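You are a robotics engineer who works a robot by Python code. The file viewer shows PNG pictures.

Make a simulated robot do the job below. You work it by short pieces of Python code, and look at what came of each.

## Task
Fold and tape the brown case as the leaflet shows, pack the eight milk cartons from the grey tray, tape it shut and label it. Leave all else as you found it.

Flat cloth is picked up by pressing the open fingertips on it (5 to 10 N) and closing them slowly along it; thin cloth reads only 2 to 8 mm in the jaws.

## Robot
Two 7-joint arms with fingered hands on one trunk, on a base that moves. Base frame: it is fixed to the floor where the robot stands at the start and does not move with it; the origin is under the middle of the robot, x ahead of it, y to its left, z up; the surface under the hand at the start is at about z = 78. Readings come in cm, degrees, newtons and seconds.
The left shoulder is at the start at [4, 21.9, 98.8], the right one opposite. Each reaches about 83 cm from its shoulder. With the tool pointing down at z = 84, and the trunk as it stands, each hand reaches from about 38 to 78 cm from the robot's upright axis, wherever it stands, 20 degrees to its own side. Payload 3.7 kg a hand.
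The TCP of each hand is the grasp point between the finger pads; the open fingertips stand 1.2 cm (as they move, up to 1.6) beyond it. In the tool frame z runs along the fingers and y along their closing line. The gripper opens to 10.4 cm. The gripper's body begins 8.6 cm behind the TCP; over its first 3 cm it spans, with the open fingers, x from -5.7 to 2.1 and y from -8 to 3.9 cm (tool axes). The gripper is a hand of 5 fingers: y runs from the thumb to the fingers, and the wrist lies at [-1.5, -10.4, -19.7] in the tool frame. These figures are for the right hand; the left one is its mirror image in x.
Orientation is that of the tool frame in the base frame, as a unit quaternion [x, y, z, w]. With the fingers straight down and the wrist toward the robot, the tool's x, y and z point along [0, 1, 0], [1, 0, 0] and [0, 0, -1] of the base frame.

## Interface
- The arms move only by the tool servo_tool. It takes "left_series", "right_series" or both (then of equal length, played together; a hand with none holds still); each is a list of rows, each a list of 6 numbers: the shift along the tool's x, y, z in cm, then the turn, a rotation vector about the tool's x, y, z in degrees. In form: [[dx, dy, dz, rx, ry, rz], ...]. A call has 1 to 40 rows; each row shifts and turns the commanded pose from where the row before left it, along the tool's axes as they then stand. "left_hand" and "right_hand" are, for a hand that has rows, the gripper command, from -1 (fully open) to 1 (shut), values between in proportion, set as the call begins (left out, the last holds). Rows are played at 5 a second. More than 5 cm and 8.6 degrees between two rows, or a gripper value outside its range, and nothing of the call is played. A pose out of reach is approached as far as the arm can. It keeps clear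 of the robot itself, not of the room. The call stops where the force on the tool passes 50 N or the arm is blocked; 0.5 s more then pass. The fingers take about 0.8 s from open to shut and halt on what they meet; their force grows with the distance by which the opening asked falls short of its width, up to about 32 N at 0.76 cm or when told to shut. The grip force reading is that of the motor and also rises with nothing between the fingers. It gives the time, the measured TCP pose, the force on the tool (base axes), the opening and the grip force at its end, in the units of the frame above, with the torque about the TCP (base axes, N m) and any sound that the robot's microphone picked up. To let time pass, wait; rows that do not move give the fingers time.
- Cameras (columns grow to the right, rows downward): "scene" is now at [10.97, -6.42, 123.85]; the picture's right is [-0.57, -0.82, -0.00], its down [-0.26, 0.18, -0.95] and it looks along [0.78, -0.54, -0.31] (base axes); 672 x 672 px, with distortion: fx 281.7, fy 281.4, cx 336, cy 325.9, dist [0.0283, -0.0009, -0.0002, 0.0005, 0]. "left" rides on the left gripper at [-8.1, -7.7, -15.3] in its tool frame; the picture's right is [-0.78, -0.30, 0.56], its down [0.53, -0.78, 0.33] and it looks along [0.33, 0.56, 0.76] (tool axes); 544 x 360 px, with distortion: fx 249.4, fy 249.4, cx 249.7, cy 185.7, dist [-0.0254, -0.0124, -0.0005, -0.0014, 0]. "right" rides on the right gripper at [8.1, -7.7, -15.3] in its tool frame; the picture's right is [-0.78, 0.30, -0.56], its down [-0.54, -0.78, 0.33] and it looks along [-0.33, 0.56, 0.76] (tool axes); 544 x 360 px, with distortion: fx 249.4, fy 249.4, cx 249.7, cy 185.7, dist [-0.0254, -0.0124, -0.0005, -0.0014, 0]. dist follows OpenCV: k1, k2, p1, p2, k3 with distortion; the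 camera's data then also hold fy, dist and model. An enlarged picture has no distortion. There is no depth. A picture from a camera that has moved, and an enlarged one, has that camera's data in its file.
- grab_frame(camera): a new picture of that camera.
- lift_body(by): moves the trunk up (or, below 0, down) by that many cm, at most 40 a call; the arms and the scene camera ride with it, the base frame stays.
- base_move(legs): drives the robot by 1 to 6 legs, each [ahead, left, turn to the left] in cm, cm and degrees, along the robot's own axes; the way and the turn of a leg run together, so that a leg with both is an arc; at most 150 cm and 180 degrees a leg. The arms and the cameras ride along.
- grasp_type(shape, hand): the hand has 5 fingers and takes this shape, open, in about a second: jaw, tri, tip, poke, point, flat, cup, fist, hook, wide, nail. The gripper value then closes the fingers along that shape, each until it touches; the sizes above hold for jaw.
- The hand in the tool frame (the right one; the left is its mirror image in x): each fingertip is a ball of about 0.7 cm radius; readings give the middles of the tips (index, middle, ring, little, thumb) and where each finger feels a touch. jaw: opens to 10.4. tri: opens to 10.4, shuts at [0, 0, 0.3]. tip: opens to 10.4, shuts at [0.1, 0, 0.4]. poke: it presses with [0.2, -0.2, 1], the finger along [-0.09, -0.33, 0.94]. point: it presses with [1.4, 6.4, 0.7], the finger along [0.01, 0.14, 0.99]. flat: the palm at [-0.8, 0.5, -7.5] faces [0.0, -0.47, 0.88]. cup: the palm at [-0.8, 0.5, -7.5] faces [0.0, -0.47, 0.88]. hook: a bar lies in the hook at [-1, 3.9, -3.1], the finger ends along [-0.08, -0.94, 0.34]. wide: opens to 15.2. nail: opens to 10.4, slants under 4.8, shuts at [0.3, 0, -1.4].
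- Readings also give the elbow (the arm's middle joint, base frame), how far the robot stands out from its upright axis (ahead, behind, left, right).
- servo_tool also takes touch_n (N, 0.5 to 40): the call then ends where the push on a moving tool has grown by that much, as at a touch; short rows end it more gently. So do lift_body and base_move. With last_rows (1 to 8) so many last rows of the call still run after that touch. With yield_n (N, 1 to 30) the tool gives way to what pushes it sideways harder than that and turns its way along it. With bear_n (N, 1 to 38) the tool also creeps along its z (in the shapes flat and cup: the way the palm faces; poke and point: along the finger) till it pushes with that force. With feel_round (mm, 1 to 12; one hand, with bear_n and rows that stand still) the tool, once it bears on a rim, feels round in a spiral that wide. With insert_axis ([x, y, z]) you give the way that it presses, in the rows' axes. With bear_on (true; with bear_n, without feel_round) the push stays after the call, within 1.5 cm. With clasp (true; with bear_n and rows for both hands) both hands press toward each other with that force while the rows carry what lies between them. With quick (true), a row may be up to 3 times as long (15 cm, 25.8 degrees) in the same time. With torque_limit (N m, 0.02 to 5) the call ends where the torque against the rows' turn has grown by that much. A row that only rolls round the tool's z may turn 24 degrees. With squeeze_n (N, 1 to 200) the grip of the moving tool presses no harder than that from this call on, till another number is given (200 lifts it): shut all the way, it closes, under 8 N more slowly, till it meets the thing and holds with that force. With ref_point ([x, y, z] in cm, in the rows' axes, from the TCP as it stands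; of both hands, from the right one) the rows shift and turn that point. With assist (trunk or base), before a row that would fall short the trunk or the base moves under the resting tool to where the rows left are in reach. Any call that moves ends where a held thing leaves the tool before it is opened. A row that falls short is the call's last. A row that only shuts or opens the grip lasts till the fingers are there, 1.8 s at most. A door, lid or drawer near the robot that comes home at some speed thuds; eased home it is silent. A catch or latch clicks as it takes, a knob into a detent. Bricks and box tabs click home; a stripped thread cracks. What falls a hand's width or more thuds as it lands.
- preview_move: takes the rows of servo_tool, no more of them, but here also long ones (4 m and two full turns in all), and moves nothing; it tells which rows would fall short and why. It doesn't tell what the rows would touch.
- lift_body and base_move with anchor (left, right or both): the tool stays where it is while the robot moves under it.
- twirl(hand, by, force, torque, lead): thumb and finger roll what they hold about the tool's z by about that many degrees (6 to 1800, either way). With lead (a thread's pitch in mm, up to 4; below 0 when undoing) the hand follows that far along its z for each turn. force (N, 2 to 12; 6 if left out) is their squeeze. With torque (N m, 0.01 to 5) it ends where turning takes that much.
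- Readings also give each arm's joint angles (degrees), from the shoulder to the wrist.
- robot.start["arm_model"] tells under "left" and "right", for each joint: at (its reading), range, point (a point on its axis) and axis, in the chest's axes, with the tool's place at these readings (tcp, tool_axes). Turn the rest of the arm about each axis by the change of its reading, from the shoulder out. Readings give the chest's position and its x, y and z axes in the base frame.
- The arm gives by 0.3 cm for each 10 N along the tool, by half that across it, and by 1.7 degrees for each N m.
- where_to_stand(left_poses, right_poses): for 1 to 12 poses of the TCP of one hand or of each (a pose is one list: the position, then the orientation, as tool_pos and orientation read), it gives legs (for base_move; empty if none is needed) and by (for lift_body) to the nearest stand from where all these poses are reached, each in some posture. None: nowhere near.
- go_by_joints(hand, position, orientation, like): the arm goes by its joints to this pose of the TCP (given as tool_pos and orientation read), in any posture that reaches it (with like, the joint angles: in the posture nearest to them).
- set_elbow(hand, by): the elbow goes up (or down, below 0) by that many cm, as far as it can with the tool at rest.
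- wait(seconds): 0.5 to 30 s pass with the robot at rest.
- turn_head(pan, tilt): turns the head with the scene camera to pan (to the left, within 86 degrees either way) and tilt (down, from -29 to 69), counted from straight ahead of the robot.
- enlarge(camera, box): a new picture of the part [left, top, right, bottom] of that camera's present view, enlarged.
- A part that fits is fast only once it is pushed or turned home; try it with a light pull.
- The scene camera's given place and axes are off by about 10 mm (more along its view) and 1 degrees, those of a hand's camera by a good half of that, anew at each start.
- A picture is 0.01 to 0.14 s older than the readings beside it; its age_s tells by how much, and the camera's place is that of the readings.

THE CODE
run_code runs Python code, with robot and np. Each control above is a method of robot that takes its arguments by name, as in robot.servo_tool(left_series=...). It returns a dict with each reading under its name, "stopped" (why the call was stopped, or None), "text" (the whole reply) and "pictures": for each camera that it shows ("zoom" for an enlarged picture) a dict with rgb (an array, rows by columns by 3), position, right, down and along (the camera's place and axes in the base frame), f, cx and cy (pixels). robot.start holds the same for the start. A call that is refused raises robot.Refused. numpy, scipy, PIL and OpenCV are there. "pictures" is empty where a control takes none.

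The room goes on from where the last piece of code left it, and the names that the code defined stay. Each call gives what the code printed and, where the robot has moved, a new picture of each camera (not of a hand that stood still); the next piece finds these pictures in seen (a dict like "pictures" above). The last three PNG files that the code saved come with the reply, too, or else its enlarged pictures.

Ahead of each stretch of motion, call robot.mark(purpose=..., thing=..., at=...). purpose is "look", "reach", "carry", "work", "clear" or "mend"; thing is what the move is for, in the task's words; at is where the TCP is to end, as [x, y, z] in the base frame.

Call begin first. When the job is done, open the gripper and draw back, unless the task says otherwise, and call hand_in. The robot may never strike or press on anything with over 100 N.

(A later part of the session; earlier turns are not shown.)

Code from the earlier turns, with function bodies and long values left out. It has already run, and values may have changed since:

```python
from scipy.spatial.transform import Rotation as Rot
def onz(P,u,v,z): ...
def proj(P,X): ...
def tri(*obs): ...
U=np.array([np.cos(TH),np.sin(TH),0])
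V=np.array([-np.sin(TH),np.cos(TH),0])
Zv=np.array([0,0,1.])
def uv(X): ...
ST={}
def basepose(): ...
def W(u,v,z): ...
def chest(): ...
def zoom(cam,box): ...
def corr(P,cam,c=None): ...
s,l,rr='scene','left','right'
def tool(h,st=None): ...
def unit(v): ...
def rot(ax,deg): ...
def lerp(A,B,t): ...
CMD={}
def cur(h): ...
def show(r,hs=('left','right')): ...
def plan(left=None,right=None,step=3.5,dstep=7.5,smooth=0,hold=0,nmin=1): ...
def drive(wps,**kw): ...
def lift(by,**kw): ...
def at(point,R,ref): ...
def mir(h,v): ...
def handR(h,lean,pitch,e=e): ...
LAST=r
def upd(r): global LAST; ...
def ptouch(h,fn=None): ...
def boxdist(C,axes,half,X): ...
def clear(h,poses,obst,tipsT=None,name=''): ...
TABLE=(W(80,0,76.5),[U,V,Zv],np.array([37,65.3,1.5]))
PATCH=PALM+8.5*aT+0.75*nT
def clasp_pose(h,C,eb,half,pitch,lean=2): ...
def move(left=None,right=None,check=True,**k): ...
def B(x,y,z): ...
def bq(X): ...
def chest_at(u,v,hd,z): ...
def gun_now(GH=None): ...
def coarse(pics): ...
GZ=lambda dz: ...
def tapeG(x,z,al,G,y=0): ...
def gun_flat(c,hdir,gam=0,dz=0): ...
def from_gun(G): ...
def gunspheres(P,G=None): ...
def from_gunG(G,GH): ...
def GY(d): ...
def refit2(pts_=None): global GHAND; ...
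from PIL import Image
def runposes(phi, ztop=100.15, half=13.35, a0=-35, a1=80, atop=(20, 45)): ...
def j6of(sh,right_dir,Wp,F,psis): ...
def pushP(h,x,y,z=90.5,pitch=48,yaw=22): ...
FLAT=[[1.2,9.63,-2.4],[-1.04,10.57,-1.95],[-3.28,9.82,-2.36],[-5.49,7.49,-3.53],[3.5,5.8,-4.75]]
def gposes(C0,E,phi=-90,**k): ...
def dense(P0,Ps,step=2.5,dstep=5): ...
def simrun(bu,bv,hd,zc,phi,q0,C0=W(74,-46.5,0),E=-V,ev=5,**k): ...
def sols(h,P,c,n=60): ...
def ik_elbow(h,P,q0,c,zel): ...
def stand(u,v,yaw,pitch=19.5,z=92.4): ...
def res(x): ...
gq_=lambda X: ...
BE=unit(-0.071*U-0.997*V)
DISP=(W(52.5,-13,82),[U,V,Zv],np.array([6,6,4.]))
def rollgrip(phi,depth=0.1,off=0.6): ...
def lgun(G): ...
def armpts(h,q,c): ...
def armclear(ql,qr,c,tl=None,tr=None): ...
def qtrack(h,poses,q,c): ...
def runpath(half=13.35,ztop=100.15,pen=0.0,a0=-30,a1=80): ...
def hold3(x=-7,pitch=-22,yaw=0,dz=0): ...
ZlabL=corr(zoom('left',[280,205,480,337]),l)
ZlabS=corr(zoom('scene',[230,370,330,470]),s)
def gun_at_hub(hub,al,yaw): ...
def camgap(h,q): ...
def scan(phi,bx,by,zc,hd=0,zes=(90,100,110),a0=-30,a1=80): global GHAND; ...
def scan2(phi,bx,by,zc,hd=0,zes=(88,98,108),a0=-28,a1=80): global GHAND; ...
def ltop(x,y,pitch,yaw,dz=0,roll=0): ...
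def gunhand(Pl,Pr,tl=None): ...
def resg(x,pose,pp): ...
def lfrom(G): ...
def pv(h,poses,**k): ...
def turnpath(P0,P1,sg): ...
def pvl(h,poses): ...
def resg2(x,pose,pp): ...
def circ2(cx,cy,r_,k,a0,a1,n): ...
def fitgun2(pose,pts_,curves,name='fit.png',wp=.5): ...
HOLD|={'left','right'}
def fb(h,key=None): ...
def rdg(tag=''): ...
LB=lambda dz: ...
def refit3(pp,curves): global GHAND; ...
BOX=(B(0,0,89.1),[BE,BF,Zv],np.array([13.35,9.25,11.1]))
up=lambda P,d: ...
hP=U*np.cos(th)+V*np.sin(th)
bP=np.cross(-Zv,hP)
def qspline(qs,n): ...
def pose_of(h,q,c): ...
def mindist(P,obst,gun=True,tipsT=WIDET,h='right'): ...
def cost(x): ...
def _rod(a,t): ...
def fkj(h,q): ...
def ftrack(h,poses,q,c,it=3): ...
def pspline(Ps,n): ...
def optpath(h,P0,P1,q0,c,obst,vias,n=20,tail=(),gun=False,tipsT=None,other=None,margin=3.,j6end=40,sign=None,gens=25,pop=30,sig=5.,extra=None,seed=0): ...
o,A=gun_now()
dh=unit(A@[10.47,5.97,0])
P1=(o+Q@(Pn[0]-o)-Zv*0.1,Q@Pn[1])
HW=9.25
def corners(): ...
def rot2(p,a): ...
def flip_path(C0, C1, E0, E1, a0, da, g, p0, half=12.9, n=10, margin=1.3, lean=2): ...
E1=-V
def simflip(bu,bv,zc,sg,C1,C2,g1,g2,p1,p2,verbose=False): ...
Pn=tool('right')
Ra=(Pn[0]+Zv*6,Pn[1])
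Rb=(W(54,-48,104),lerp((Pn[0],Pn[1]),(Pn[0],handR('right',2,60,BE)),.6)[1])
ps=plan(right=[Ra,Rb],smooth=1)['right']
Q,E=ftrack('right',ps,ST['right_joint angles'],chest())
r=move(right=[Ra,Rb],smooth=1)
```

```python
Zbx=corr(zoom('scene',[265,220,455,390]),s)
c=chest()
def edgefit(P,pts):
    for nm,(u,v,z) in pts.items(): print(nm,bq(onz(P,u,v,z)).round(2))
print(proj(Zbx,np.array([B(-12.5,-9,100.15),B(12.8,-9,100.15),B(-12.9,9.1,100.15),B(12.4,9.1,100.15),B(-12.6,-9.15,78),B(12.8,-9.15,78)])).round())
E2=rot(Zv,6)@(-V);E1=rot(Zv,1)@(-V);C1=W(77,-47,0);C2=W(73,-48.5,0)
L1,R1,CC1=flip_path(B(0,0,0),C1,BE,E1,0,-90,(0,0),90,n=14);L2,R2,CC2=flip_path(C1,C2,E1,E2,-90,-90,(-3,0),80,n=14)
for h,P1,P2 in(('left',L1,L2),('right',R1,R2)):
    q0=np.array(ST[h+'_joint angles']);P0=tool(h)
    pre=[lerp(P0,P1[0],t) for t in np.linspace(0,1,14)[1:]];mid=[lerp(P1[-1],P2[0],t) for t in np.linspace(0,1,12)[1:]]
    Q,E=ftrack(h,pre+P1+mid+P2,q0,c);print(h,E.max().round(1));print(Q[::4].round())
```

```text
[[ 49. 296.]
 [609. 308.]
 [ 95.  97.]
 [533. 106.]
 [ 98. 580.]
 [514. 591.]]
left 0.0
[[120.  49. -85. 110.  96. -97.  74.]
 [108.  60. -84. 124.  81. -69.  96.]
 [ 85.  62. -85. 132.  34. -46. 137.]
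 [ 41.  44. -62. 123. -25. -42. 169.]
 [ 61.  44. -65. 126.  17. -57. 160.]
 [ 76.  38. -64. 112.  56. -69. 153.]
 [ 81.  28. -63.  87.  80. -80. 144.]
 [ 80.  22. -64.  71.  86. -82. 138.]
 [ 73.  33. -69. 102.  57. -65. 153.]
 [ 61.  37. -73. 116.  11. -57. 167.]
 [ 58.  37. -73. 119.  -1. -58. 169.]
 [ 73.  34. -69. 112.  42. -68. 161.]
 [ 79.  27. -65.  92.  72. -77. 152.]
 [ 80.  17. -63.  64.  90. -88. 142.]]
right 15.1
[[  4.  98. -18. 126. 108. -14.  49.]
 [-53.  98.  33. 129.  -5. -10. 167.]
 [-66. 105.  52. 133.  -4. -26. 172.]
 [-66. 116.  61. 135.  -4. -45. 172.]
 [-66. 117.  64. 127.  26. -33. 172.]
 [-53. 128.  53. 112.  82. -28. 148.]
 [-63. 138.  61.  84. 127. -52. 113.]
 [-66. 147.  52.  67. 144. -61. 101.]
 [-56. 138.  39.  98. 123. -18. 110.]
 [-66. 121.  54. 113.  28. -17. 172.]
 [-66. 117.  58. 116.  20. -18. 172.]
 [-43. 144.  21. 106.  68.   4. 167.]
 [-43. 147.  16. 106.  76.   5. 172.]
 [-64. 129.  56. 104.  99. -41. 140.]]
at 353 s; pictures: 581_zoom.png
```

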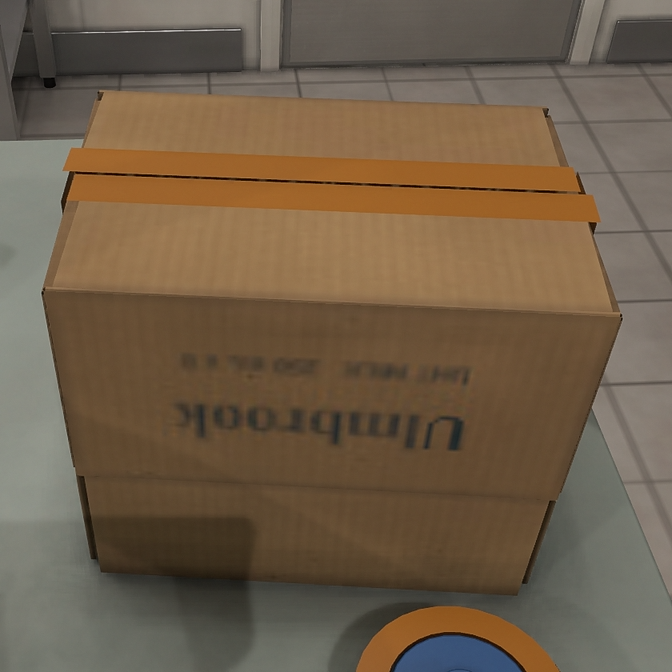

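```python
edgefit(Zbx,dict(nl=(48,290,100.15),nr=(617,315,100.15),fl=(103,93,100.15),fr=(543,108,100.15),bl=(101,571,78),br=(517,594,78),wl=(43,292,99.8),wr=(622,318,99.8)))
GUNB=(W(52,-47,80.9),[hP,bP,Zv],np.array([16,6.5,2.9]))
def pre_of(h,P,E,d=2.0,back=0): return (P[0]+E*(d if h=='right' else -d)-np.cross(Zv,E)*back,P[1])
Rp0=pre_of('right',R1[0],BE,2.5);Lp0=pre_of('left',L1[0],BE,2.5)
Rp0=(Rp0[0]-Zv*1.3,Rp0[1]);Lp0=(Lp0[0]-Zv*1.3,Lp0[1])
P0=tool('right');v1=lerp(P0,Rp0,.3);v1=(v1[0]-V*5-Zv*3,v1[1]);v2=lerp(P0,Rp0,.7);v2=(v2[0]-V*3,v2[1])
ex=lambda Q:0.05*max(0,Q[11,1]-62)**2+0.05*max(0,20-Q[11,0])**2
JR=optpath('right',P0,Rp0,ST['right_joint angles'],c,[BOX,GUNB,TABLE],[v1,v2],n=12,tail=R1[::2],tipsT=FLAT,sign=-1,j6end=30,gens=25,pop=30,sig=4,extra=ex,margin=2.5)
mid=[lerp(R1[-1],R2[0],t) for t in np.linspace(0,1,4)[1:]]
pvl('right',JR+R1[::2]+mid+R2[::2])
```

```text
nl [-12.61  -8.61 100.15]
nr [ 13.05  -9.45 100.15]
fl [-12.53   9.6  100.15]
fr [ 12.93   8.87 100.15]
bl [-12.47  -8.51  78.  ]
br [12.92 -9.35 78.  ]
wl [-12.94  -8.33  99.8 ]
wr [13.42 -9.23 99.8 ]
cost 184.0 maxstep 25.0 err 0.0
[[ 58  59  60  61  62  63  64  65  66  67  67  67]
 [-64 -63 -63 -62 -61 -61 -60 -59 -58 -56 -55 -53]
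 [ 92  92  92  92  92  92  93  93  94  94  94  95]]
   [  7.  97. -22. 125. 112. -15.  43.]
   [  3.  84. -16. 124.  89. -15.  59.]
   [  8.  68. -16. 123.  64. -22.  78.]
   [  6.  44. -11. 124.  40. -29.  92.]
   [  6.  20. -11. 127.  21. -35.  95.]
   [ 41.  22. -10. 118.  45. -92. 113.]
   [  63.   17.  -16.   75.   57. -112.  113.]
   [  71.   14.  -20.   52.   57. -114.  107.]
clear [1.7 3.8 9.5]
31 every row is in reach
at 353 s; pictures: scene
```

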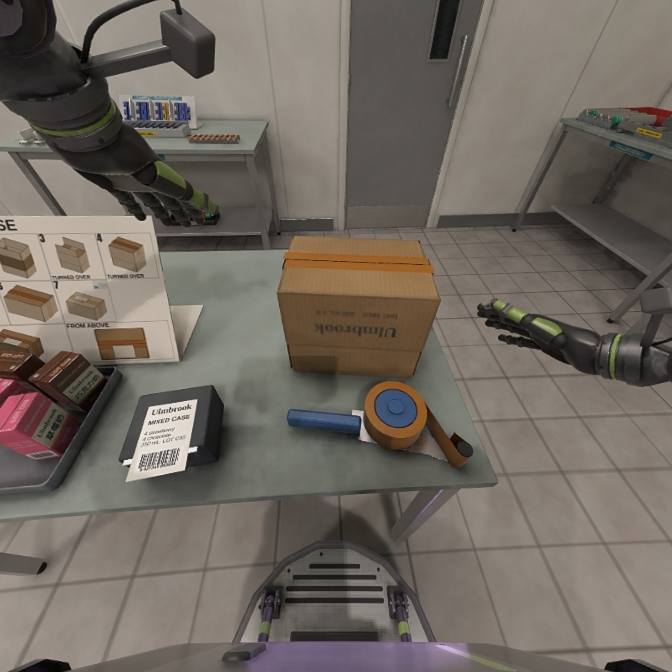

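```python
BC=B(0.22,0.1,0);BE=rot(Zv,-1.8)@BE;BF=np.cross(Zv,BE);BOX=(B(0,0,89.1),[BE,BF,Zv],np.array([13.35,9.25,11.1]))
L1,R1,CC1=flip_path(B(0,0,0),C1,BE,E1,0,-90,(0,0),90,n=14)
Rn0=pre_of('right',R1[0],BE,2.2);Rn0=(Rn0[0]-Zv*1.3,Rn0[1]);Lp0=pre_of('left',L1[0],BE,2.2);Lp0=(Lp0[0]-Zv*1.3,Lp0[1])
dR=Rn0[1]@Rp0[1].T;JRn=[(p+(Rn0[0]-Rp0[0])*((i+1)/12)**2,Rot.from_rotvec(Rot.from_matrix(dR).as_rotvec()*((i+1)/12)**2).as_matrix()@R) for i,(p,R) in enumerate(JR)]
P0=tool('left');v1=lerp(P0,Lp0,.5);v1=(v1[0]+V*3.5,v1[1]);JL=pspline([P0,v1,Lp0],12)
clear('left',JL,[BOX,DISP],FLAT);Q,E=ftrack('left',JL+L1[::2],ST['left_joint angles'],c);print(Q[::3].round(),E.max())
Q,E=ftrack('right',JRn+R1[::2],ST['right_joint angles'],c);print(Q[::3].round(),E.max())
robot.mark(purpose='reach',thing='case: end walls, to turn it right side up',at=[float(x) for x in Rn0[0]])
r=move(left=JL,right=JRn,step=3,dstep=6.5,hold=2)
print(uv(ST['right_elbow']),uv(ST['left_elbow']));ptouch('left',bq);ptouch('right',bq)
```

```text
left [[12.9 12.4 11.9 11.3 10.6  9.7  8.6  7.4  6.1  4.7  3.2  1.4]
 [24.8 23.5 22.  20.6 19.2 17.6 15.7 13.7 11.9  8.9  5.4  1.7]]
[[120.  51. -84. 110.  95. -96.  72.]
 [109.  65. -83. 121.  87. -72.  84.]
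 [ 95.  71. -86. 129.  63. -44. 107.]
 [ 65.  63. -78. 129.   4. -34. 157.]
 [ 38.  43. -59. 122. -22. -38. 165.]
 [ 74.  40. -64. 116.  49. -65. 153.]
 [ 82.  25. -65.  79.  85. -81. 141.]] 0.00023182455212951338
[[   7.   97.  -22.  125.  112.  -15.   43.]
 [   2.   84.  -16.  124.   87.  -15.   61.]
 [   8.   67.  -15.  124.   62.  -23.   81.]
 [   5.   42.  -10.  126.   37.  -31.   93.]
 [   5.   18.  -11.  127.   17.  -36.   96.]
 [  40.   20.   -9.  119.   43.  -94.  113.]
 [  63.   16.  -14.   75.   55. -113.  113.]] 0.0001874014639116237
stopped: None t 357.3
left uv [ 69.3  -34.82  94.38] F [0.43 0.75 1.3 ] T [-0.   -0.01 -0.01] gap 9.6 grip 0.0 q [33.1, 45.9, -54.3, 120.6, -23.8, -31.8, 166.5]
right uv [ 67.38 -52.83  94.45] F [-0.24  0.77 -0.4 ] T [ 0.    0.   -0.03] gap 0.0 grip 0.0 q [2.3, 20.9, -9.2, 126.2, 21.8, -31.9, 94.7]
  | left_mean force: [0.16, 0.27, 0.26]
  | right_mean force: [0.02, -0.06, -0.09]
  | left joints allow a turn about the tool's z of: [20.0, -170.0]
  | right joints allow a turn about the tool's z of: [120.0, -360.0]
   left 17 rows; off target [ 0.14  0.07 -0.23] 0.25
   right 17 rows; off target [ 0.07  0.03 -0.16] 0.28
[ 23.28 -71.59  78.43] [36.98  4.45 89.26]
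left tips [[-15.76, 2.07, 95.27], [-15.77, 3.2, 93.04], [-15.7, 2.16, 90.85], [-15.72, -0.33, 88.61], [-16.01, -2.5, 98.14]]
   touch []
right tips [[15.72, 1.95, 95.42], [15.56, 3.17, 93.07], [15.56, 2.01, 90.98], [15.09, -0.4, 88.83], [15.97, -2.48, 98.24]]
   touch []
at 357 s; pictures: scene, right, left
```

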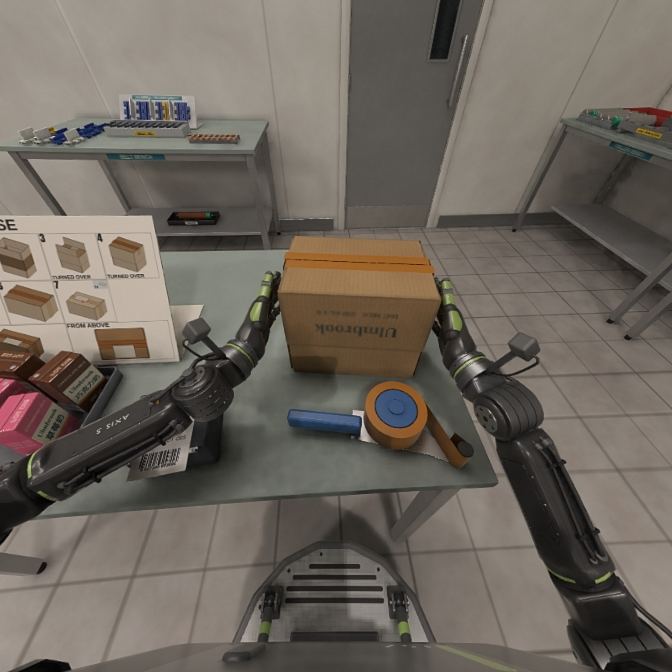

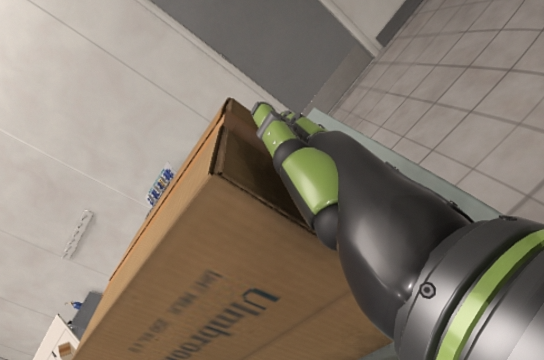

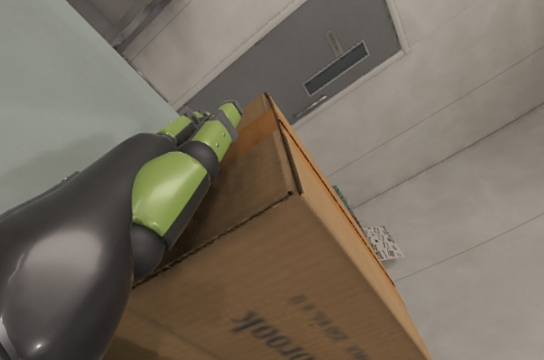

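```python
def armobs(h,Q,c,obst):
    out=[]
    for q in Q:
        X,rad,_=armpts(h,q,c);out.append([(boxdist(*o,X)-rad+0.8).min() for o in obst])
    print(h,'arm',np.array(out).T.round(1))
DISP=(W(52.3,-13.5,82),[U,V,Zv],np.array([6.2,5.8,4.]))
c=chest();L2,R2,CC2=flip_path(C1,C2,E1,E2,-90,-90,(-3,0),80,n=14)
for h,P1,P2 in(('left',L1,L2),('right',R1,R2)):
    mid=[lerp(P1[-1],P2[0],t) for t in np.linspace(0,1,8)[1:]]
    Q,E=ftrack(h,P1+mid+P2,ST[h+'_joint angles'],c);armobs(h,Q[::2],c,[TABLE,DISP,GUNB]);print(E.max(),np.abs(Q[:,5]).min())
HOLD|={'left','right'}
robot.mark(purpose='carry',thing='case: turn it right side up (first quarter turn)',at=[float(x) for x in R1[-1][0]])
r=move(left=[up(L1[0],-1.3)],right=[up(R1[0],-1.3)],step=0.8,hold=2,quiet=True);print(fb('left'),fb('right'));ptouch('left',bq);ptouch('right',bq)
```

```text
left arm [[ 6.9 11.2 15.2 18.1 19.9 20.8 21.1 21.2 18.7 16.2 11.8  9.2 13.  16.2 18.4 19.7 20.2 20.3 20.3]
 [ 1.1  6.3 10.5 12.4 13.2 13.3 13.2 13.2 11.1  9.8  5.5  2.5  6.8  9.7 11.3 12.1 12.3 12.3 12.3]
 [ 8.4 14.3 19.7 23.6 25.8 26.4 25.4 23.4 22.2 17.5 10.7  7.  13.1 18.1 21.7 23.6 24.  23.3 21.6]]
2.0151437181053207e-05 37.095359952515004
right arm [[ 6.1  6.7  5.4  6.   8.4 10.9 13.4 16.9  9.7  6.1  6.   5.4  6.8  6.9  8.7 11.3 14.  17.2 24.7]
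 [38.2 41.  44.  45.4 45.2 44.9 44.6 44.3 45.  45.9 44.8 43.9 46.  46.4 46.2 46.  45.6 45.1 44.3]
 [ 1.8  4.2  5.5  5.6  6.2  7.3  8.9 11.7  6.7  6.5  5.   3.9  6.   7.6  7.8  8.6 10.  12.3 19. ]]
0.3354385131638706 35.63241799422743
[-6.83  0.98 -0.73] [ 6.8  -0.67 -0.27]
left tips [[-14.35, 1.97, 95.78], [-14.4, 3.13, 93.56], [-14.48, 2.21, 91.33], [-14.2, -0.26, 89.07], [-14.55, -2.62, 98.62]]
   touch [None, [-13.71, 3.17, 93.58], [-13.74, 2.26, 91.33], [-13.87, -0.19, 89.17], [-13.55, -8.19, 96.7]]
right tips [[13.86, 1.81, 95.58], [13.69, 3.05, 93.24], [13.68, 1.9, 91.15], [13.59, -0.48, 88.82], [14.13, -2.65, 98.37]]
   touch [None, None, None, [13.01, -0.54, 88.87], [13.3, -8.54, 96.58]]
at 359 s; hardest press of base, trunk or arm so far: 34 N; pictures: scene, right, left
```

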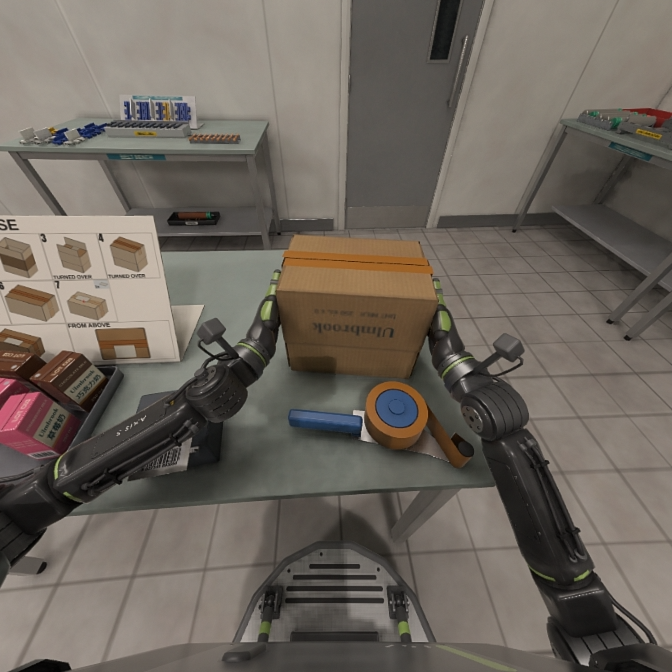

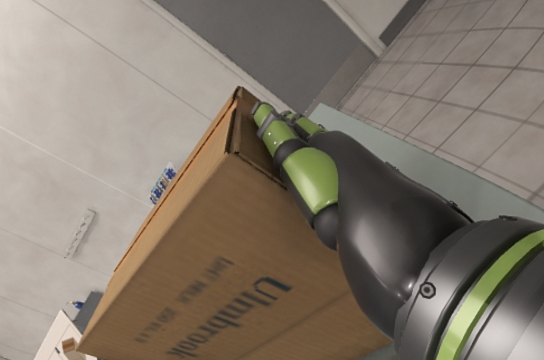

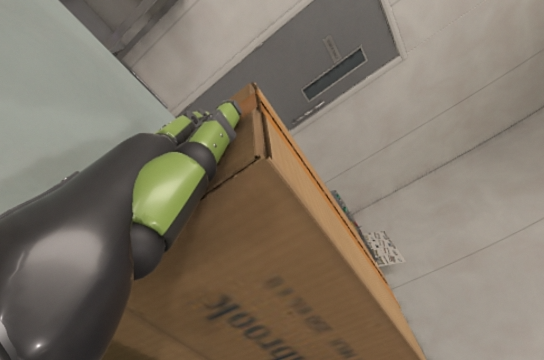

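```python
print(LAST['text']);print(uv(ST['left_elbow']),uv(ST['right_elbow']))
c=chest();armobs('left',[np.array(ST['left_joint angles'])],c,[TABLE,DISP,GUNB]);armobs('right',[np.array(ST['right_joint angles'])],c,[TABLE,DISP,GUNB])
Zd=corr(zoom('scene',[0,340,260,560]),s)
```

```text
time: 358.8
left_tool_pos: [47.77, -61.87, 94.77]
left_orientation: [-0.496, -0.486, 0.516, -0.501]
left_wrist_force: [4.8, 5.0, -1.3]
left_mean force: [4.31, 5.39, -0.73]
left_torque: [0.05, 0.11, 0.02]
left_finger_gap: 0.01
left_grip_force: 0.1
left_shape: flat
left_fingertips: [[-1.14, 9.58, -2.41], [1.09, 10.63, -1.96], [3.31, 9.87, -2.56], [5.54, 7.59, -3.59], [-4.04, 5.65, -4.71]]
left_touch: [-, [1.1, 10.33, -1.34], [3.33, 9.56, -1.89], [5.45, 7.49, -3.26], [-2.16, 0.3, -6.6]]
left_joint angles: [30.7, 40.5, -51.3, 120.8, -21.8, -34.4, 159.0]
left_elbow: [34.57, -13.29, 87.36]
right_tool_pos: [40.09, -74.41, 94.57]
right_orientation: [0.67, 0.184, 0.691, -0.2]
right_wrist_force: [-4.8, -4.9, -0.6]
right_mean force: [-4.02, -5.52, -0.27]
right_torque: [0.09, -0.08, 0.11]
right_finger_gap: 0.0
right_grip_force: 0.0
right_shape: flat
right_fingertips: [[1.23, 9.58, -2.47], [-1.12, 10.63, -1.82], [-3.21, 9.64, -2.42], [-5.53, 7.53, -3.54], [4.04, 5.73, -4.7]]
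right_touch: [-, -, -, [-5.5, 7.2, -3.05], [2.25, 0.17, -6.8]]
right_joint angles: [2.7, 17.2, -10.9, 126.1, 18.6, -32.6, 93.9]
right_elbow: [-7.62, -72.91, 77.84]
left joints allow a turn about the tool's z of: [30.0, -170.0]
right joints allow a turn about the tool's z of: [120.0, -330.0]
the left forearm leant on something, up to 34 N
trunk travel left (down, up): [-31.9, 15.2]
robot x, y, heading: [-0.07, -42.07, -26.8]
stands out: [61.2, 39.1, 49.0, 37.1]
chest position: [0.01, -42.05, 108.17]
chest axes: [[0.8919, -0.4522, 0.0002], [0.4522, 0.8919, -0.0013], [0.0004, 0.0012, 1.0]]
head pan, tilt: [0.1, 45.0]
hardest press of base, trunk or arm so far: 34 N
[36.96  2.31 87.36] [ 23.42 -69.46  77.84]
left arm [[5.9]
 [0.1]
 [7.9]]
right arm [[ 5.8]
 [38. ]
 [ 1.1]]
at 359 s; hardest press of base, trunk or arm so far: 34 N; pictures: 590_zoom.png
```

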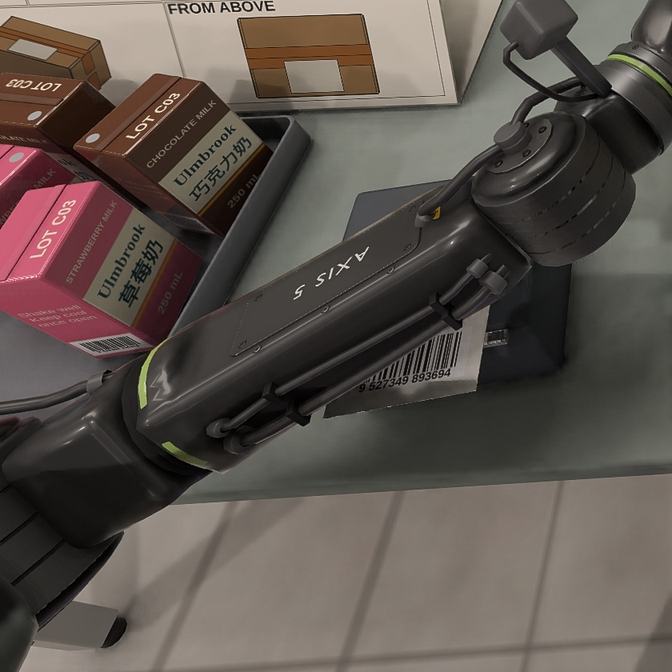

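```python
def addz(P,d): return (P[0]+Zv*d,P[1])
ex_=[2.2*(1-t)**3 for t in np.linspace(0,1,15)]
La=[addz(P,d) for P,d in zip(L1,ex_)][1:];Ra=[addz(P,d) for P,d in zip(R1,ex_)][1:]
La=[addz(L1[0],1.6)]+La;Ra=[addz(R1[0],1.6)]+Ra
r=move(left=La,right=Ra,step=3,dstep=6,hold=2);print(fb('left'),fb('right'),uv(ST['left_elbow']),uv(ST['right_elbow']))
```

```text
stopped: None t 363.1
left uv [ 77.85 -39.62  94.09] F [-0.18  7.84 -0.6 ] T [ 0.26 -0.12 -0.04] gap 0.01 grip 0.1 q [76.1, 15.0, -50.6, 62.2, 79.0, -95.2, 134.6]
right uv [ 77.82 -54.21  94.16] F [ 0.76 -7.9  -0.8 ] T [-0.27  0.06 -0.01] gap 0.0 grip 0.0 q [74.0, 20.8, -36.4, 53.7, 72.9, -107.2, 111.9]
  | left_mean force: [2.96, 7.14, -0.76]
  | left_touch: [-, [1.02, 10.48, -1.62], [3.09, 9.65, -2.11], [5.44, 7.41, -3.31], [-2.59, 0.29, -6.59]]
  | right_mean force: [-3.02, -7.79, -0.9]
  | right_touch: [[1.22, 9.36, -1.92], [-1.1, 10.26, -1.38], [-3.23, 9.53, -1.82], -, [2.25, 0.34, -6.58]]
  | left joints allow a turn about the tool's z of: [100.0, -30.0]
  | right joints allow a turn about the tool's z of: [20.0, -170.0]
  | the left forearm leant on something, up to 34 N
  | hardest press of base, trunk or arm so far: 34 N
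   left 19 rows; off target [ 0.17  0.38 -0.08] 0.89
   right 19 rows; off target [-0.1  -0.24 -0.01] 0.55
[-7.65 -1.07 -0.76] [ 8.25  1.35 -0.9 ] [ 53.12 -11.23 102.02] [ 49.64 -71.93 101.26]
at 363 s; hardest press of base, trunk or arm so far: 34 N; pictures: scene, right, left
```

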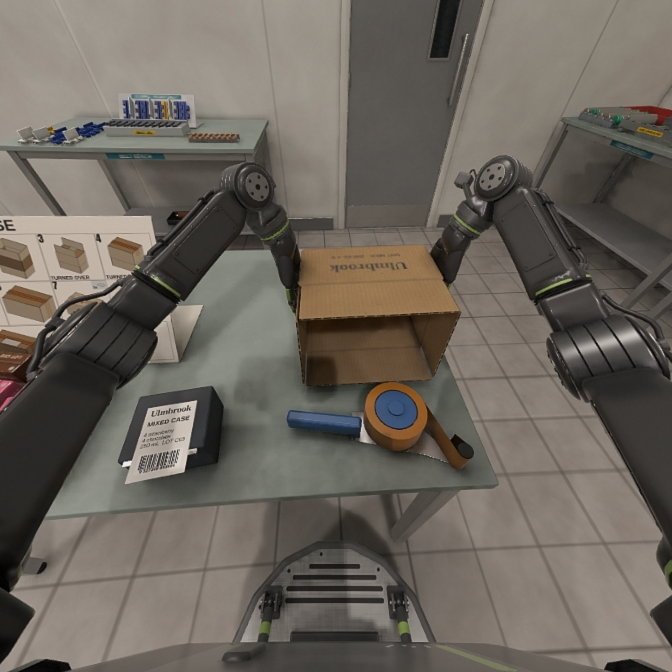

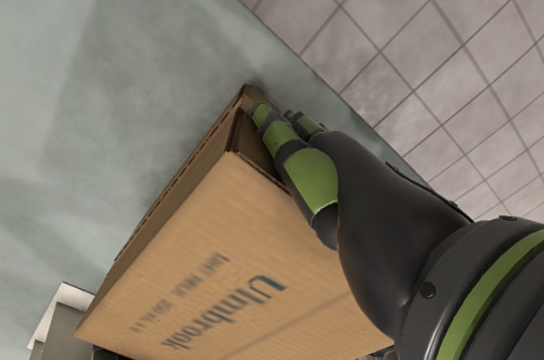

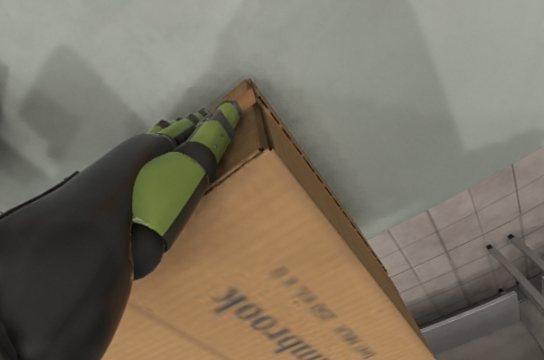

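```python
r=move(left=[addz(L1[-1],-1.3)],right=[addz(R1[-1],-1.3)],step=0.6,hold=2,quiet=True);print(fb('left'),fb('right'))
robot.mark(purpose='reach',thing='case: new hold for the second quarter turn',at=[float(x) for x in R2[0][0]])
r=move(left=[pre_of('left',cur('left'),E1,2.2)],right=[pre_of('right',cur('right'),E1,2.2)],step=1.2,quiet=True)
HOLD.clear();CMD.clear()
lift(6)
Zbx=corr(zoom('scene',[285,235,475,425]),s);Zd=corr(zoom('scene',[110,380,240,510]),s)
```

```text
[-7.26 -1.53  3.69] [8.31 1.73 1.23]
lift None [0.38, -42.34, 114.1]
at 367 s; hardest press of base, trunk or arm so far: 34 N; pictures: scene, right, left, 599_zoom.png, 600_zoom.png
```

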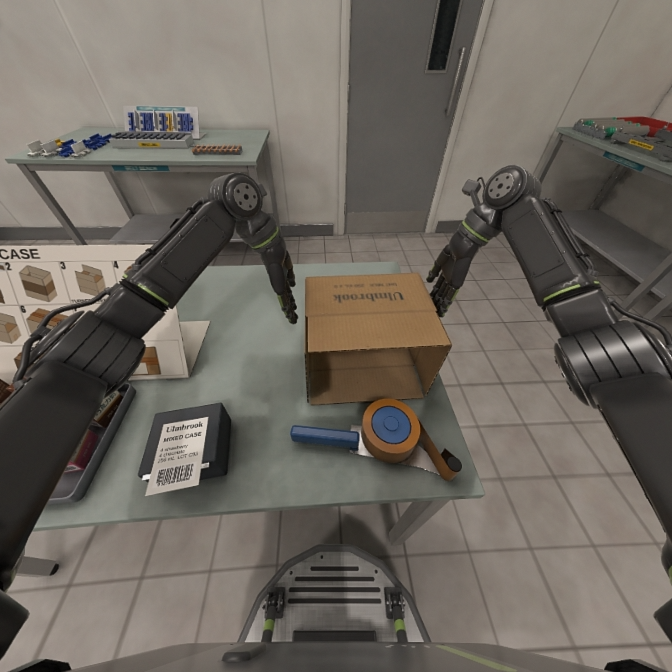

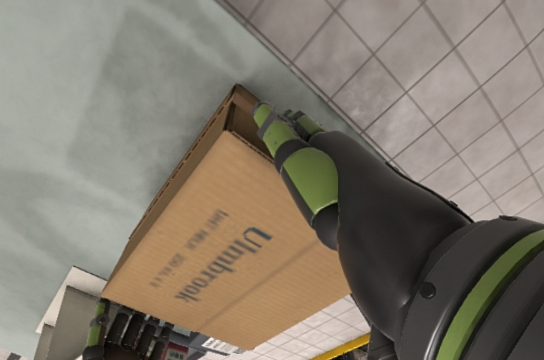

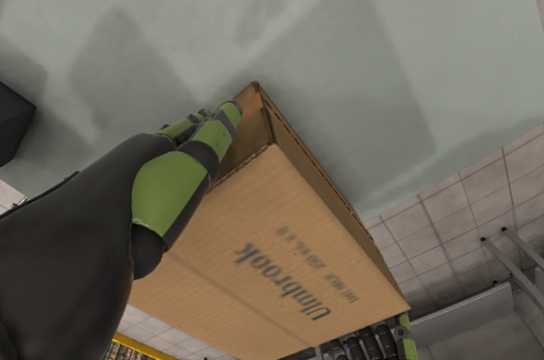

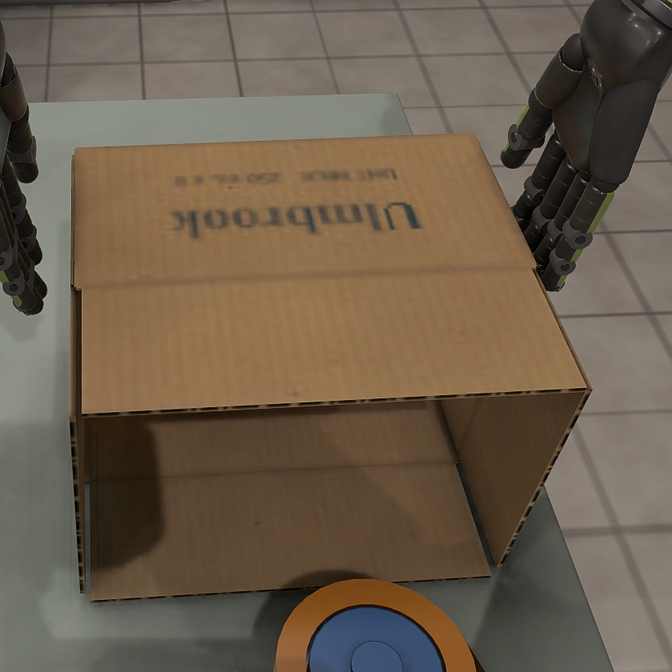

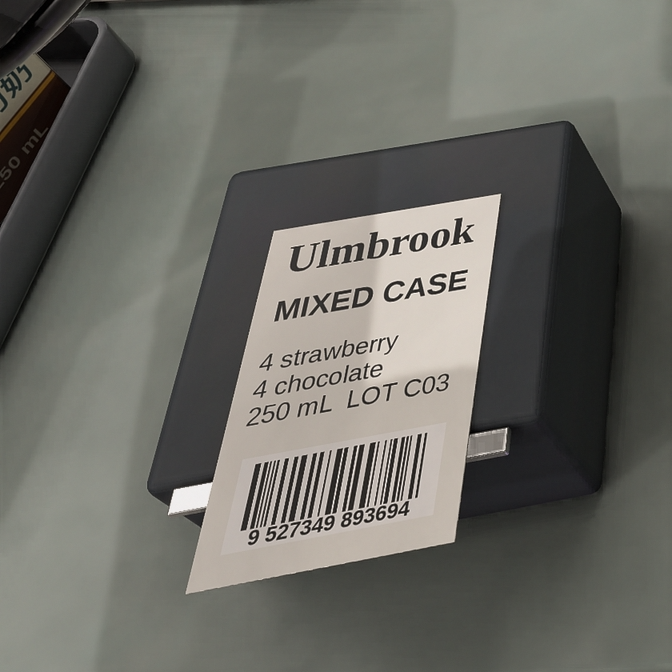

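```python
for nm,(u,v) in dict(tl=(273,231),tr=(501,194),bl=(186,594),br=(455,542)).items(): print('label now',nm,uv(onz(Zd,u,v,86.0)))
Image.fromarray(ZlabS['rgb']).save('a.png');Image.fromarray(ZlabL['rgb']).save('b.png')
for nm,(u,v,z) in dict(fl=(74,149,96.5),fr=(474,134,96.5),cl=(75,286,96.5),cr=(535,269,96.5),tl=(82,413,96.5),tr=(585,389,96.5),bl=(92,600,78.3),br=(490,575,78.3)).items(): print(nm,uv(onz(Zbx,u,v,z)))
print(basepose(),uv(ST['chest position']))
```

```text
label now tl [54.13 -9.06 86.  ]
label now tr [ 55.2  -16.54  86.  ]
label now bl [ 42.96 -10.72  86.  ]
label now br [ 44.04 -18.17  86.  ]
fl [ 83.08 -34.12  96.5 ]
fr [ 83.84 -60.34  96.5 ]
cl [ 70.32 -34.6   96.5 ]
cr [ 70.79 -60.6   96.5 ]
tl [ 61.27 -35.24  96.5 ]
tr [ 61.89 -60.57  96.5 ]
bl [ 61.1  -34.67  78.3 ]
br [ 61.87 -59.89  78.3 ]
[ 17.44 -38.31  -2.2 ] [ 17.97 -38.34 114.1 ]
at 367 s; hardest press of base, trunk or arm so far: 34 N; pictures: a.png, b.png
```

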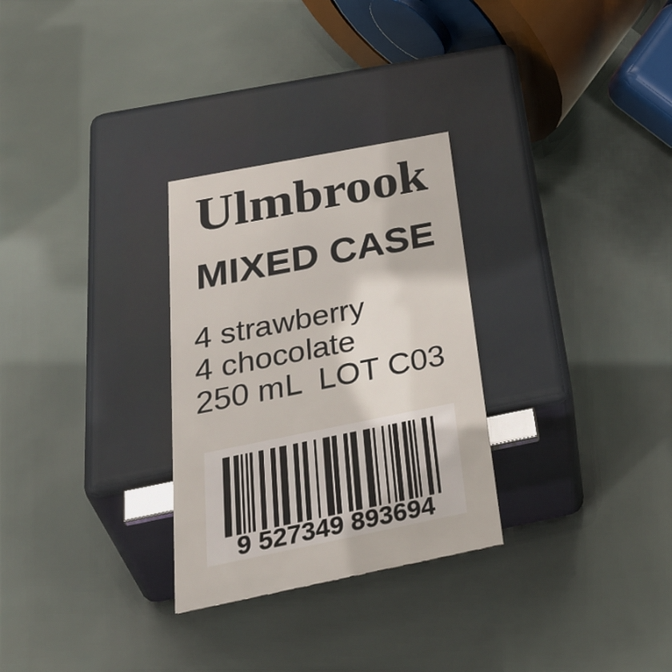

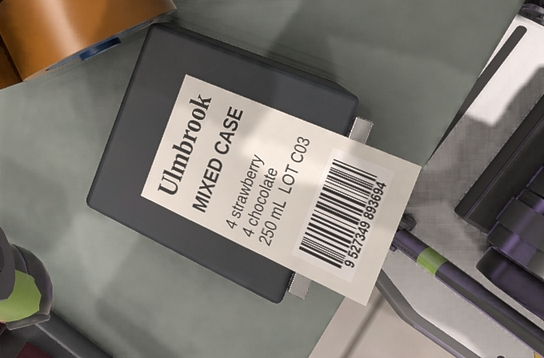

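```python
LAB0={}
for nm,a,b,n_ in(('tl',(168,182),(140,197),(273,231)),('tr',(448,132),(186,74),(501,194)),('bl',(175,613),(366,304),(186,594)),('br',(503,544),(420,167),(455,542))):
    X,e_=tri((ZlabS,*a),(ZlabL,*b));LAB0[nm]=X;print(nm,'before',uv(X),e_,'now',uv(onz(Zd,*n_,X[2])))
c=chest();C1=W(77.0,-47.35,0);E1=rot(Zv,1.5)@(-V);C2=W(72.8,-48.5,0)
L2,R2,CC2=flip_path(C1,C2,E1,E2,-90,-90,(-3,0),76,n=14,margin=1.5)
Lq=[pre_of('left',addz(L2[0],-1.5),E1,2.2)];Rq=[pre_of('right',addz(R2[0],-1.5),E1,2.2)]
def swing(h,P1,n=6):
    P0=tool(h);ref=mir(h,PATCH);a=P0[0]+P0[1]@ref;b=P1[0]+P1[1]@ref
    return [at(a+(b-a)*t,lerp(P0,P1,t)[1],ref) for t in np.linspace(0,1,n+1)[1:]]
SL=swing('left',Lq[0],10);SR=swing('right',Rq[0],10)
for h,S_,P2 in(('left',SL,L2),('right',SR,R2)):
    Q,E=ftrack(h,S_+P2,ST[h+'_joint angles'],c);armobs(h,Q[::2],c,[TABLE,DISP,GUNB]);print(E.max(),np.abs(Q[:,5]).min());print(Q[[9,13,17,-1]].round())
    pvl(h,S_+P2+[addz(P2[-1],-1.8)])
```

```text
tl before [53.94 -8.89 86.31] [0.13 0.13] now [53.98 -9.24 86.31]
tr before [ 54.99 -16.34  86.28] [0.08 0.08] now [ 55.06 -16.67  86.28]
bl before [ 42.87 -10.56  86.22] [0.05 0.05] now [ 42.9  -10.84  86.22]
br before [ 43.93 -17.89  86.19] [0.13 0.13] now [ 43.98 -18.26  86.19]
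left arm [[22.4 19.8 17.4 14.4 10.8  8.8 11.8 14.5 16.7 18.2 19.3 20.2 21.5]
 [14.4 12.3 10.7  8.6  4.8  2.9  5.4  7.3  9.  10.2 11.3 12.2 13.5]
 [26.4 25.5 22.2 17.3 11.1  8.6 14.5 18.8 21.6 23.  23.2 22.4 21.2]]
1.1451389664050053e-05 44.577099408973986
[[ 33.  34. -58. 113. -17. -45. 161.]
 [ 49.  30. -58. 115.  18. -65. 153.]
 [ 60.  25. -53. 101.  50. -79. 149.]
 [ 70.   8. -49.  48.  79. -95. 133.]]
26 every row is in reach
right arm [[23.  20.7 19.7 18.7 15.4 12.6 16.1 18.  18.7 19.8 21.1 23.2 27.2]
 [49.6 50.4 51.  49.3 47.5 44.9 47.1 49.3 50.5 50.  49.4 48.3 47. ]
 [18.9 18.2 18.2 15.9 11.4  8.8 13.4 16.2 17.1 17.1 17.2 18.3 21.9]]
1.2893527388978254 23.478727521862524
[[  13.   41.  -21.  107.   49.  -23.   92.]
 [  29.   39.  -21.  110.   53.  -57.  105.]
 [  50.   35.  -28.   92.   67.  -84.  109.]
 [  82.   12.  -61.   17.   88. -103.   92.]]
26 right hand would fall short: row 25 (row 25: the arm is stretched; short by 1.1 cm and 4.0 degrees; no clear posture reaches the last pose from here; it does with the base 10.0 cm ahead and 0.0 to the left; it does with the tool turned by [12.0, -14.0, -24.0] degrees about the base axes; with assist the robot looks for a place from which the rows are in reach)
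at 367 s; hardest press of base, trunk or arm so far: 34 N; pictures: scene
```

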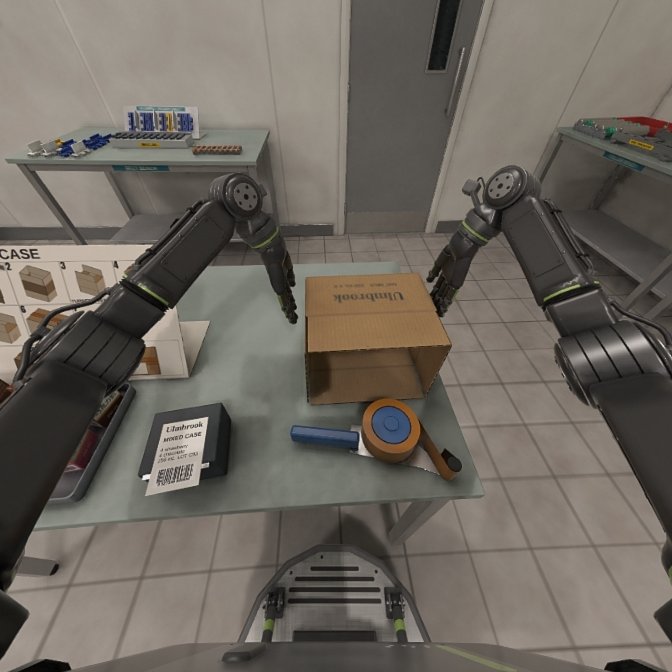

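```python
E2=rot(Zv,1.5)@(-V);C2=W(72.6,-48.6,0)
L2,R2,CC2=flip_path(C1,C2,E1,E2,-90,-90,(-3,0),76,n=14,margin=1.5)
ok=all('every row' in pvl(h,S_+P2+[addz(P2[-1],-1.8)]) for h,S_,P2 in(('left',SL,L2),('right',SR,R2)))
if ok:
    r=move(left=SL,right=SR,step=3,dstep=8,hold=2);print(uv(ST['left_elbow']))
    armobs('left',[np.array(ST['left_joint angles'])],chest(),[TABLE,DISP,GUNB])
```

```text
26 every row is in reach
26 every row is in reach
stopped: None t 370.3
left uv [ 71.66 -38.3   92.69] F [ 0.44 -0.24  0.4 ] T [ 0.   -0.03  0.  ] gap 0.01 grip 0.2 q [26.0, 30.1, -49.0, 112.8, -12.8, -42.3, 150.0]
right uv [ 72.19 -56.32  92.58] F [ 0.37  0.39 -0.3 ] T [-0.    0.03  0.02] gap 9.59 grip 0.1 q [13.0, 39.1, -20.2, 107.2, 49.0, -24.6, 91.2]
  | left_mean force: [-0.03, 0.23, 0.19]
  | right_mean force: [-0.05, -0.12, 0.08]
  | left joints allow a turn about the tool's z of: [40.0, -130.0]
  | right joints allow a turn about the tool's z of: [150.0, -360.0]
  | hardest press of base, trunk or arm so far: 34 N
   left 12 rows; off target [-0.05  0.11  0.14] 0.19
   right 12 rows; off target [0.   0.23 0.03] 0.41
[36.39 -2.68 89.11]
left arm [[8.1]
 [2. ]
 [8.2]]
at 370 s; hardest press of base, trunk or arm so far: 34 N; pictures: scene, right, left
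```

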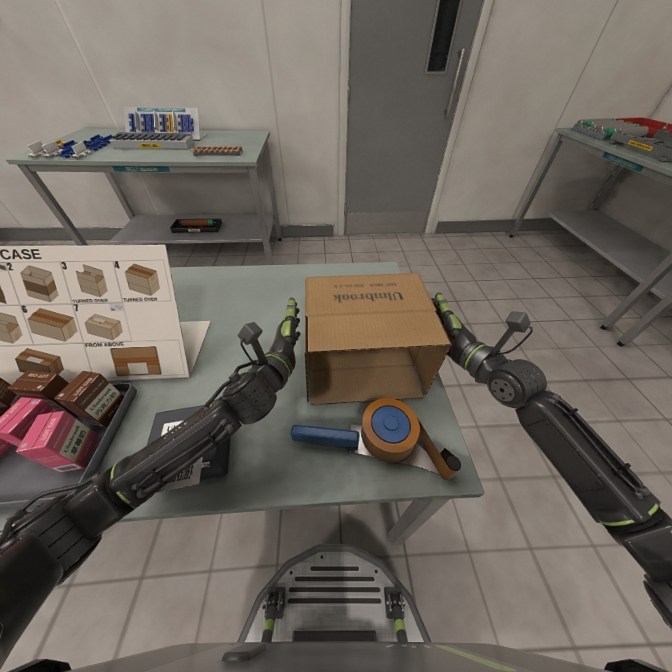

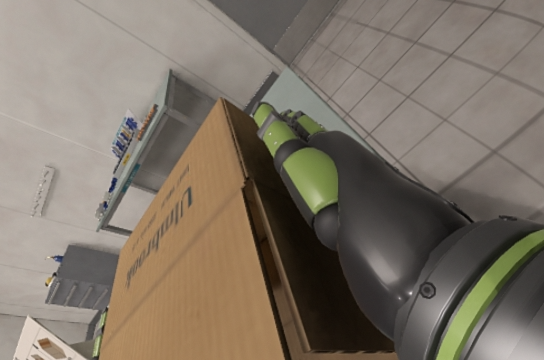

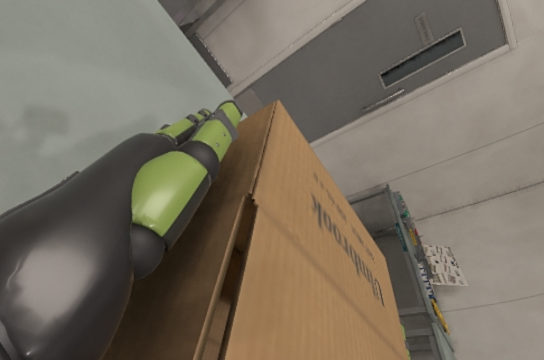

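```python
HOLD|={'left','right'}
robot.mark(purpose='carry',thing='case: turn it right side up (second quarter turn)',at=[float(x) for x in R2[-1][0]])
r=move(left=[addz(L2[0],-1.5)],right=[addz(R2[0],-1.5)],step=0.8,hold=1,quiet=True)
FL_,FR_=np.array(LAST['left_wrist_force'])@E1,np.array(LAST['right_wrist_force'])@E1;print(FL_,FR_,LAST['left_touch'],LAST['right_touch'],uv(ST['left_elbow']))
if 3.5<FR_<14 and 3.5<-FL_<14:
    r=move(left=L2,right=R2,step=3,dstep=6,hold=2);print(fb('left'),fb('right'))
```

```text
-8.427465517092893 6.747378304238899 [None, [1.1, 10.37, -1.5], [3.32, 9.64, -2.14], [5.5, 7.51, -3.38], [-1.99, 0.04, -6.81]] [None, None, None, None, [2.42, 0.48, -6.6]] [36.73 -4.62 88.59]
stopped: None t 375.8
left uv [ 77.56 -41.4   91.11] F [-1.18  6.17 -0.8 ] T [ 0.25  0.   -0.15] gap 0.01 grip 0.0 q [71.4, 4.1, -44.4, 39.4, 73.5, -98.2, 124.4]
right uv [ 78.08 -56.09  91.25] F [ 0.26 -6.81 -1.3 ] T [-0.28 -0.05  0.11] gap 9.59 grip 0.0 q [80.0, 10.1, -39.5, 14.9, 66.1, -105.5, 92.6]
  | left_mean force: [1.95, 6.58, -1.08]
  | left_touch: [-, [1.0, 10.34, -1.56], [3.35, 9.47, -1.88], [5.48, 7.16, -3.11], [-2.1, 0.72, -6.4]]
  | right_mean force: [-1.94, -6.82, -0.97]
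  | right_touch: [[1.22, 9.36, -2.06], [-0.97, 10.26, -1.4], [-3.17, 9.56, -1.89], -, [2.35, 0.51, -6.55]]
  | left joints allow a turn about the tool's z of: [180.0, -10.0]
  | right joints allow a turn about the tool's z of: [0.0, 0.0]
  | hardest press of base, trunk or arm so far: 34 N
   left 18 rows; off target [ 0.06  0.09 -0.25] 0.56
   right 18 rows; off target [ 0.22 -0.64 -0.11] 1.29
[-6.66 -1.66 -1.08] [ 6.86  1.79 -0.97]
at 376 s; hardest press of base, trunk or arm so far: 34 N; pictures: scene, right, left
```

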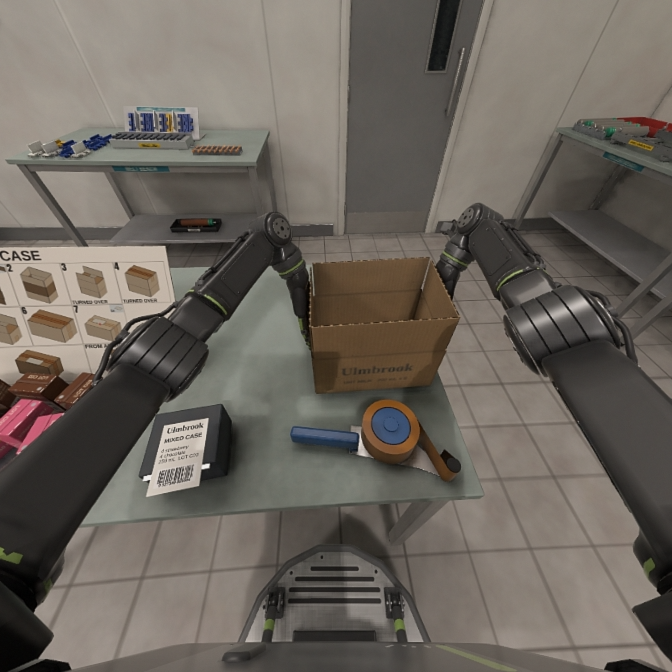

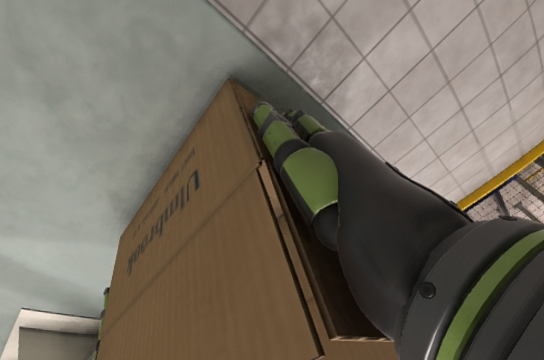

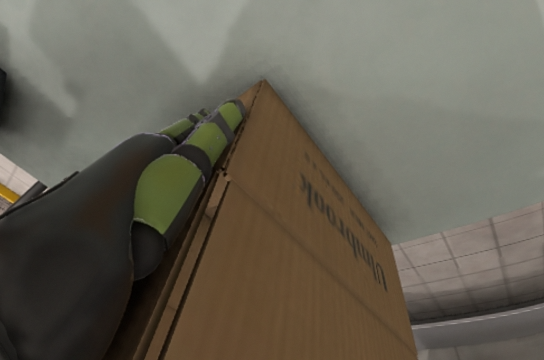

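```python
r=move(left=[addz(L2[-1],-1.2)],right=[addz(R2[-1],-1.2)],step=0.6,hold=2,quiet=True);print(fb('left'),fb('right'))
if fb('left')[2]+fb('right')[2]<-0.5:
    r=move(left=[addz(L2[-1],-1.6)],right=[addz(R2[-1],-1.6)],step=0.6,hold=2,quiet=True);print(fb('left'),fb('right'))
def back_out(h):
    P=pre_of(h,cur(h),E2,2.2);ref=mir(h,PATCH);a=P[0]+P[1]@ref
    return [at(a-U*0.7,P[1],ref),at(a+Zv*7-U*3,handR(h,2,2,E2),ref)]
Lo,Ro=back_out('left'),back_out('right')
robot.mark(purpose='clear',thing='case: let go',at=[float(x) for x in Ro[-1][0]])
r=move(left=Lo,right=Ro,step=2.2,quiet=True);HOLD.clear();CMD.clear()
Zbx=corr(zoom('scene',[290,235,470,415]),s)
```

```text
[-6.47 -1.42  0.21] [ 6.5   1.55 -0.03]
at 379 s; hardest press of base, trunk or arm so far: 34 N; pictures: scene, right, left, 619_zoom.png
```

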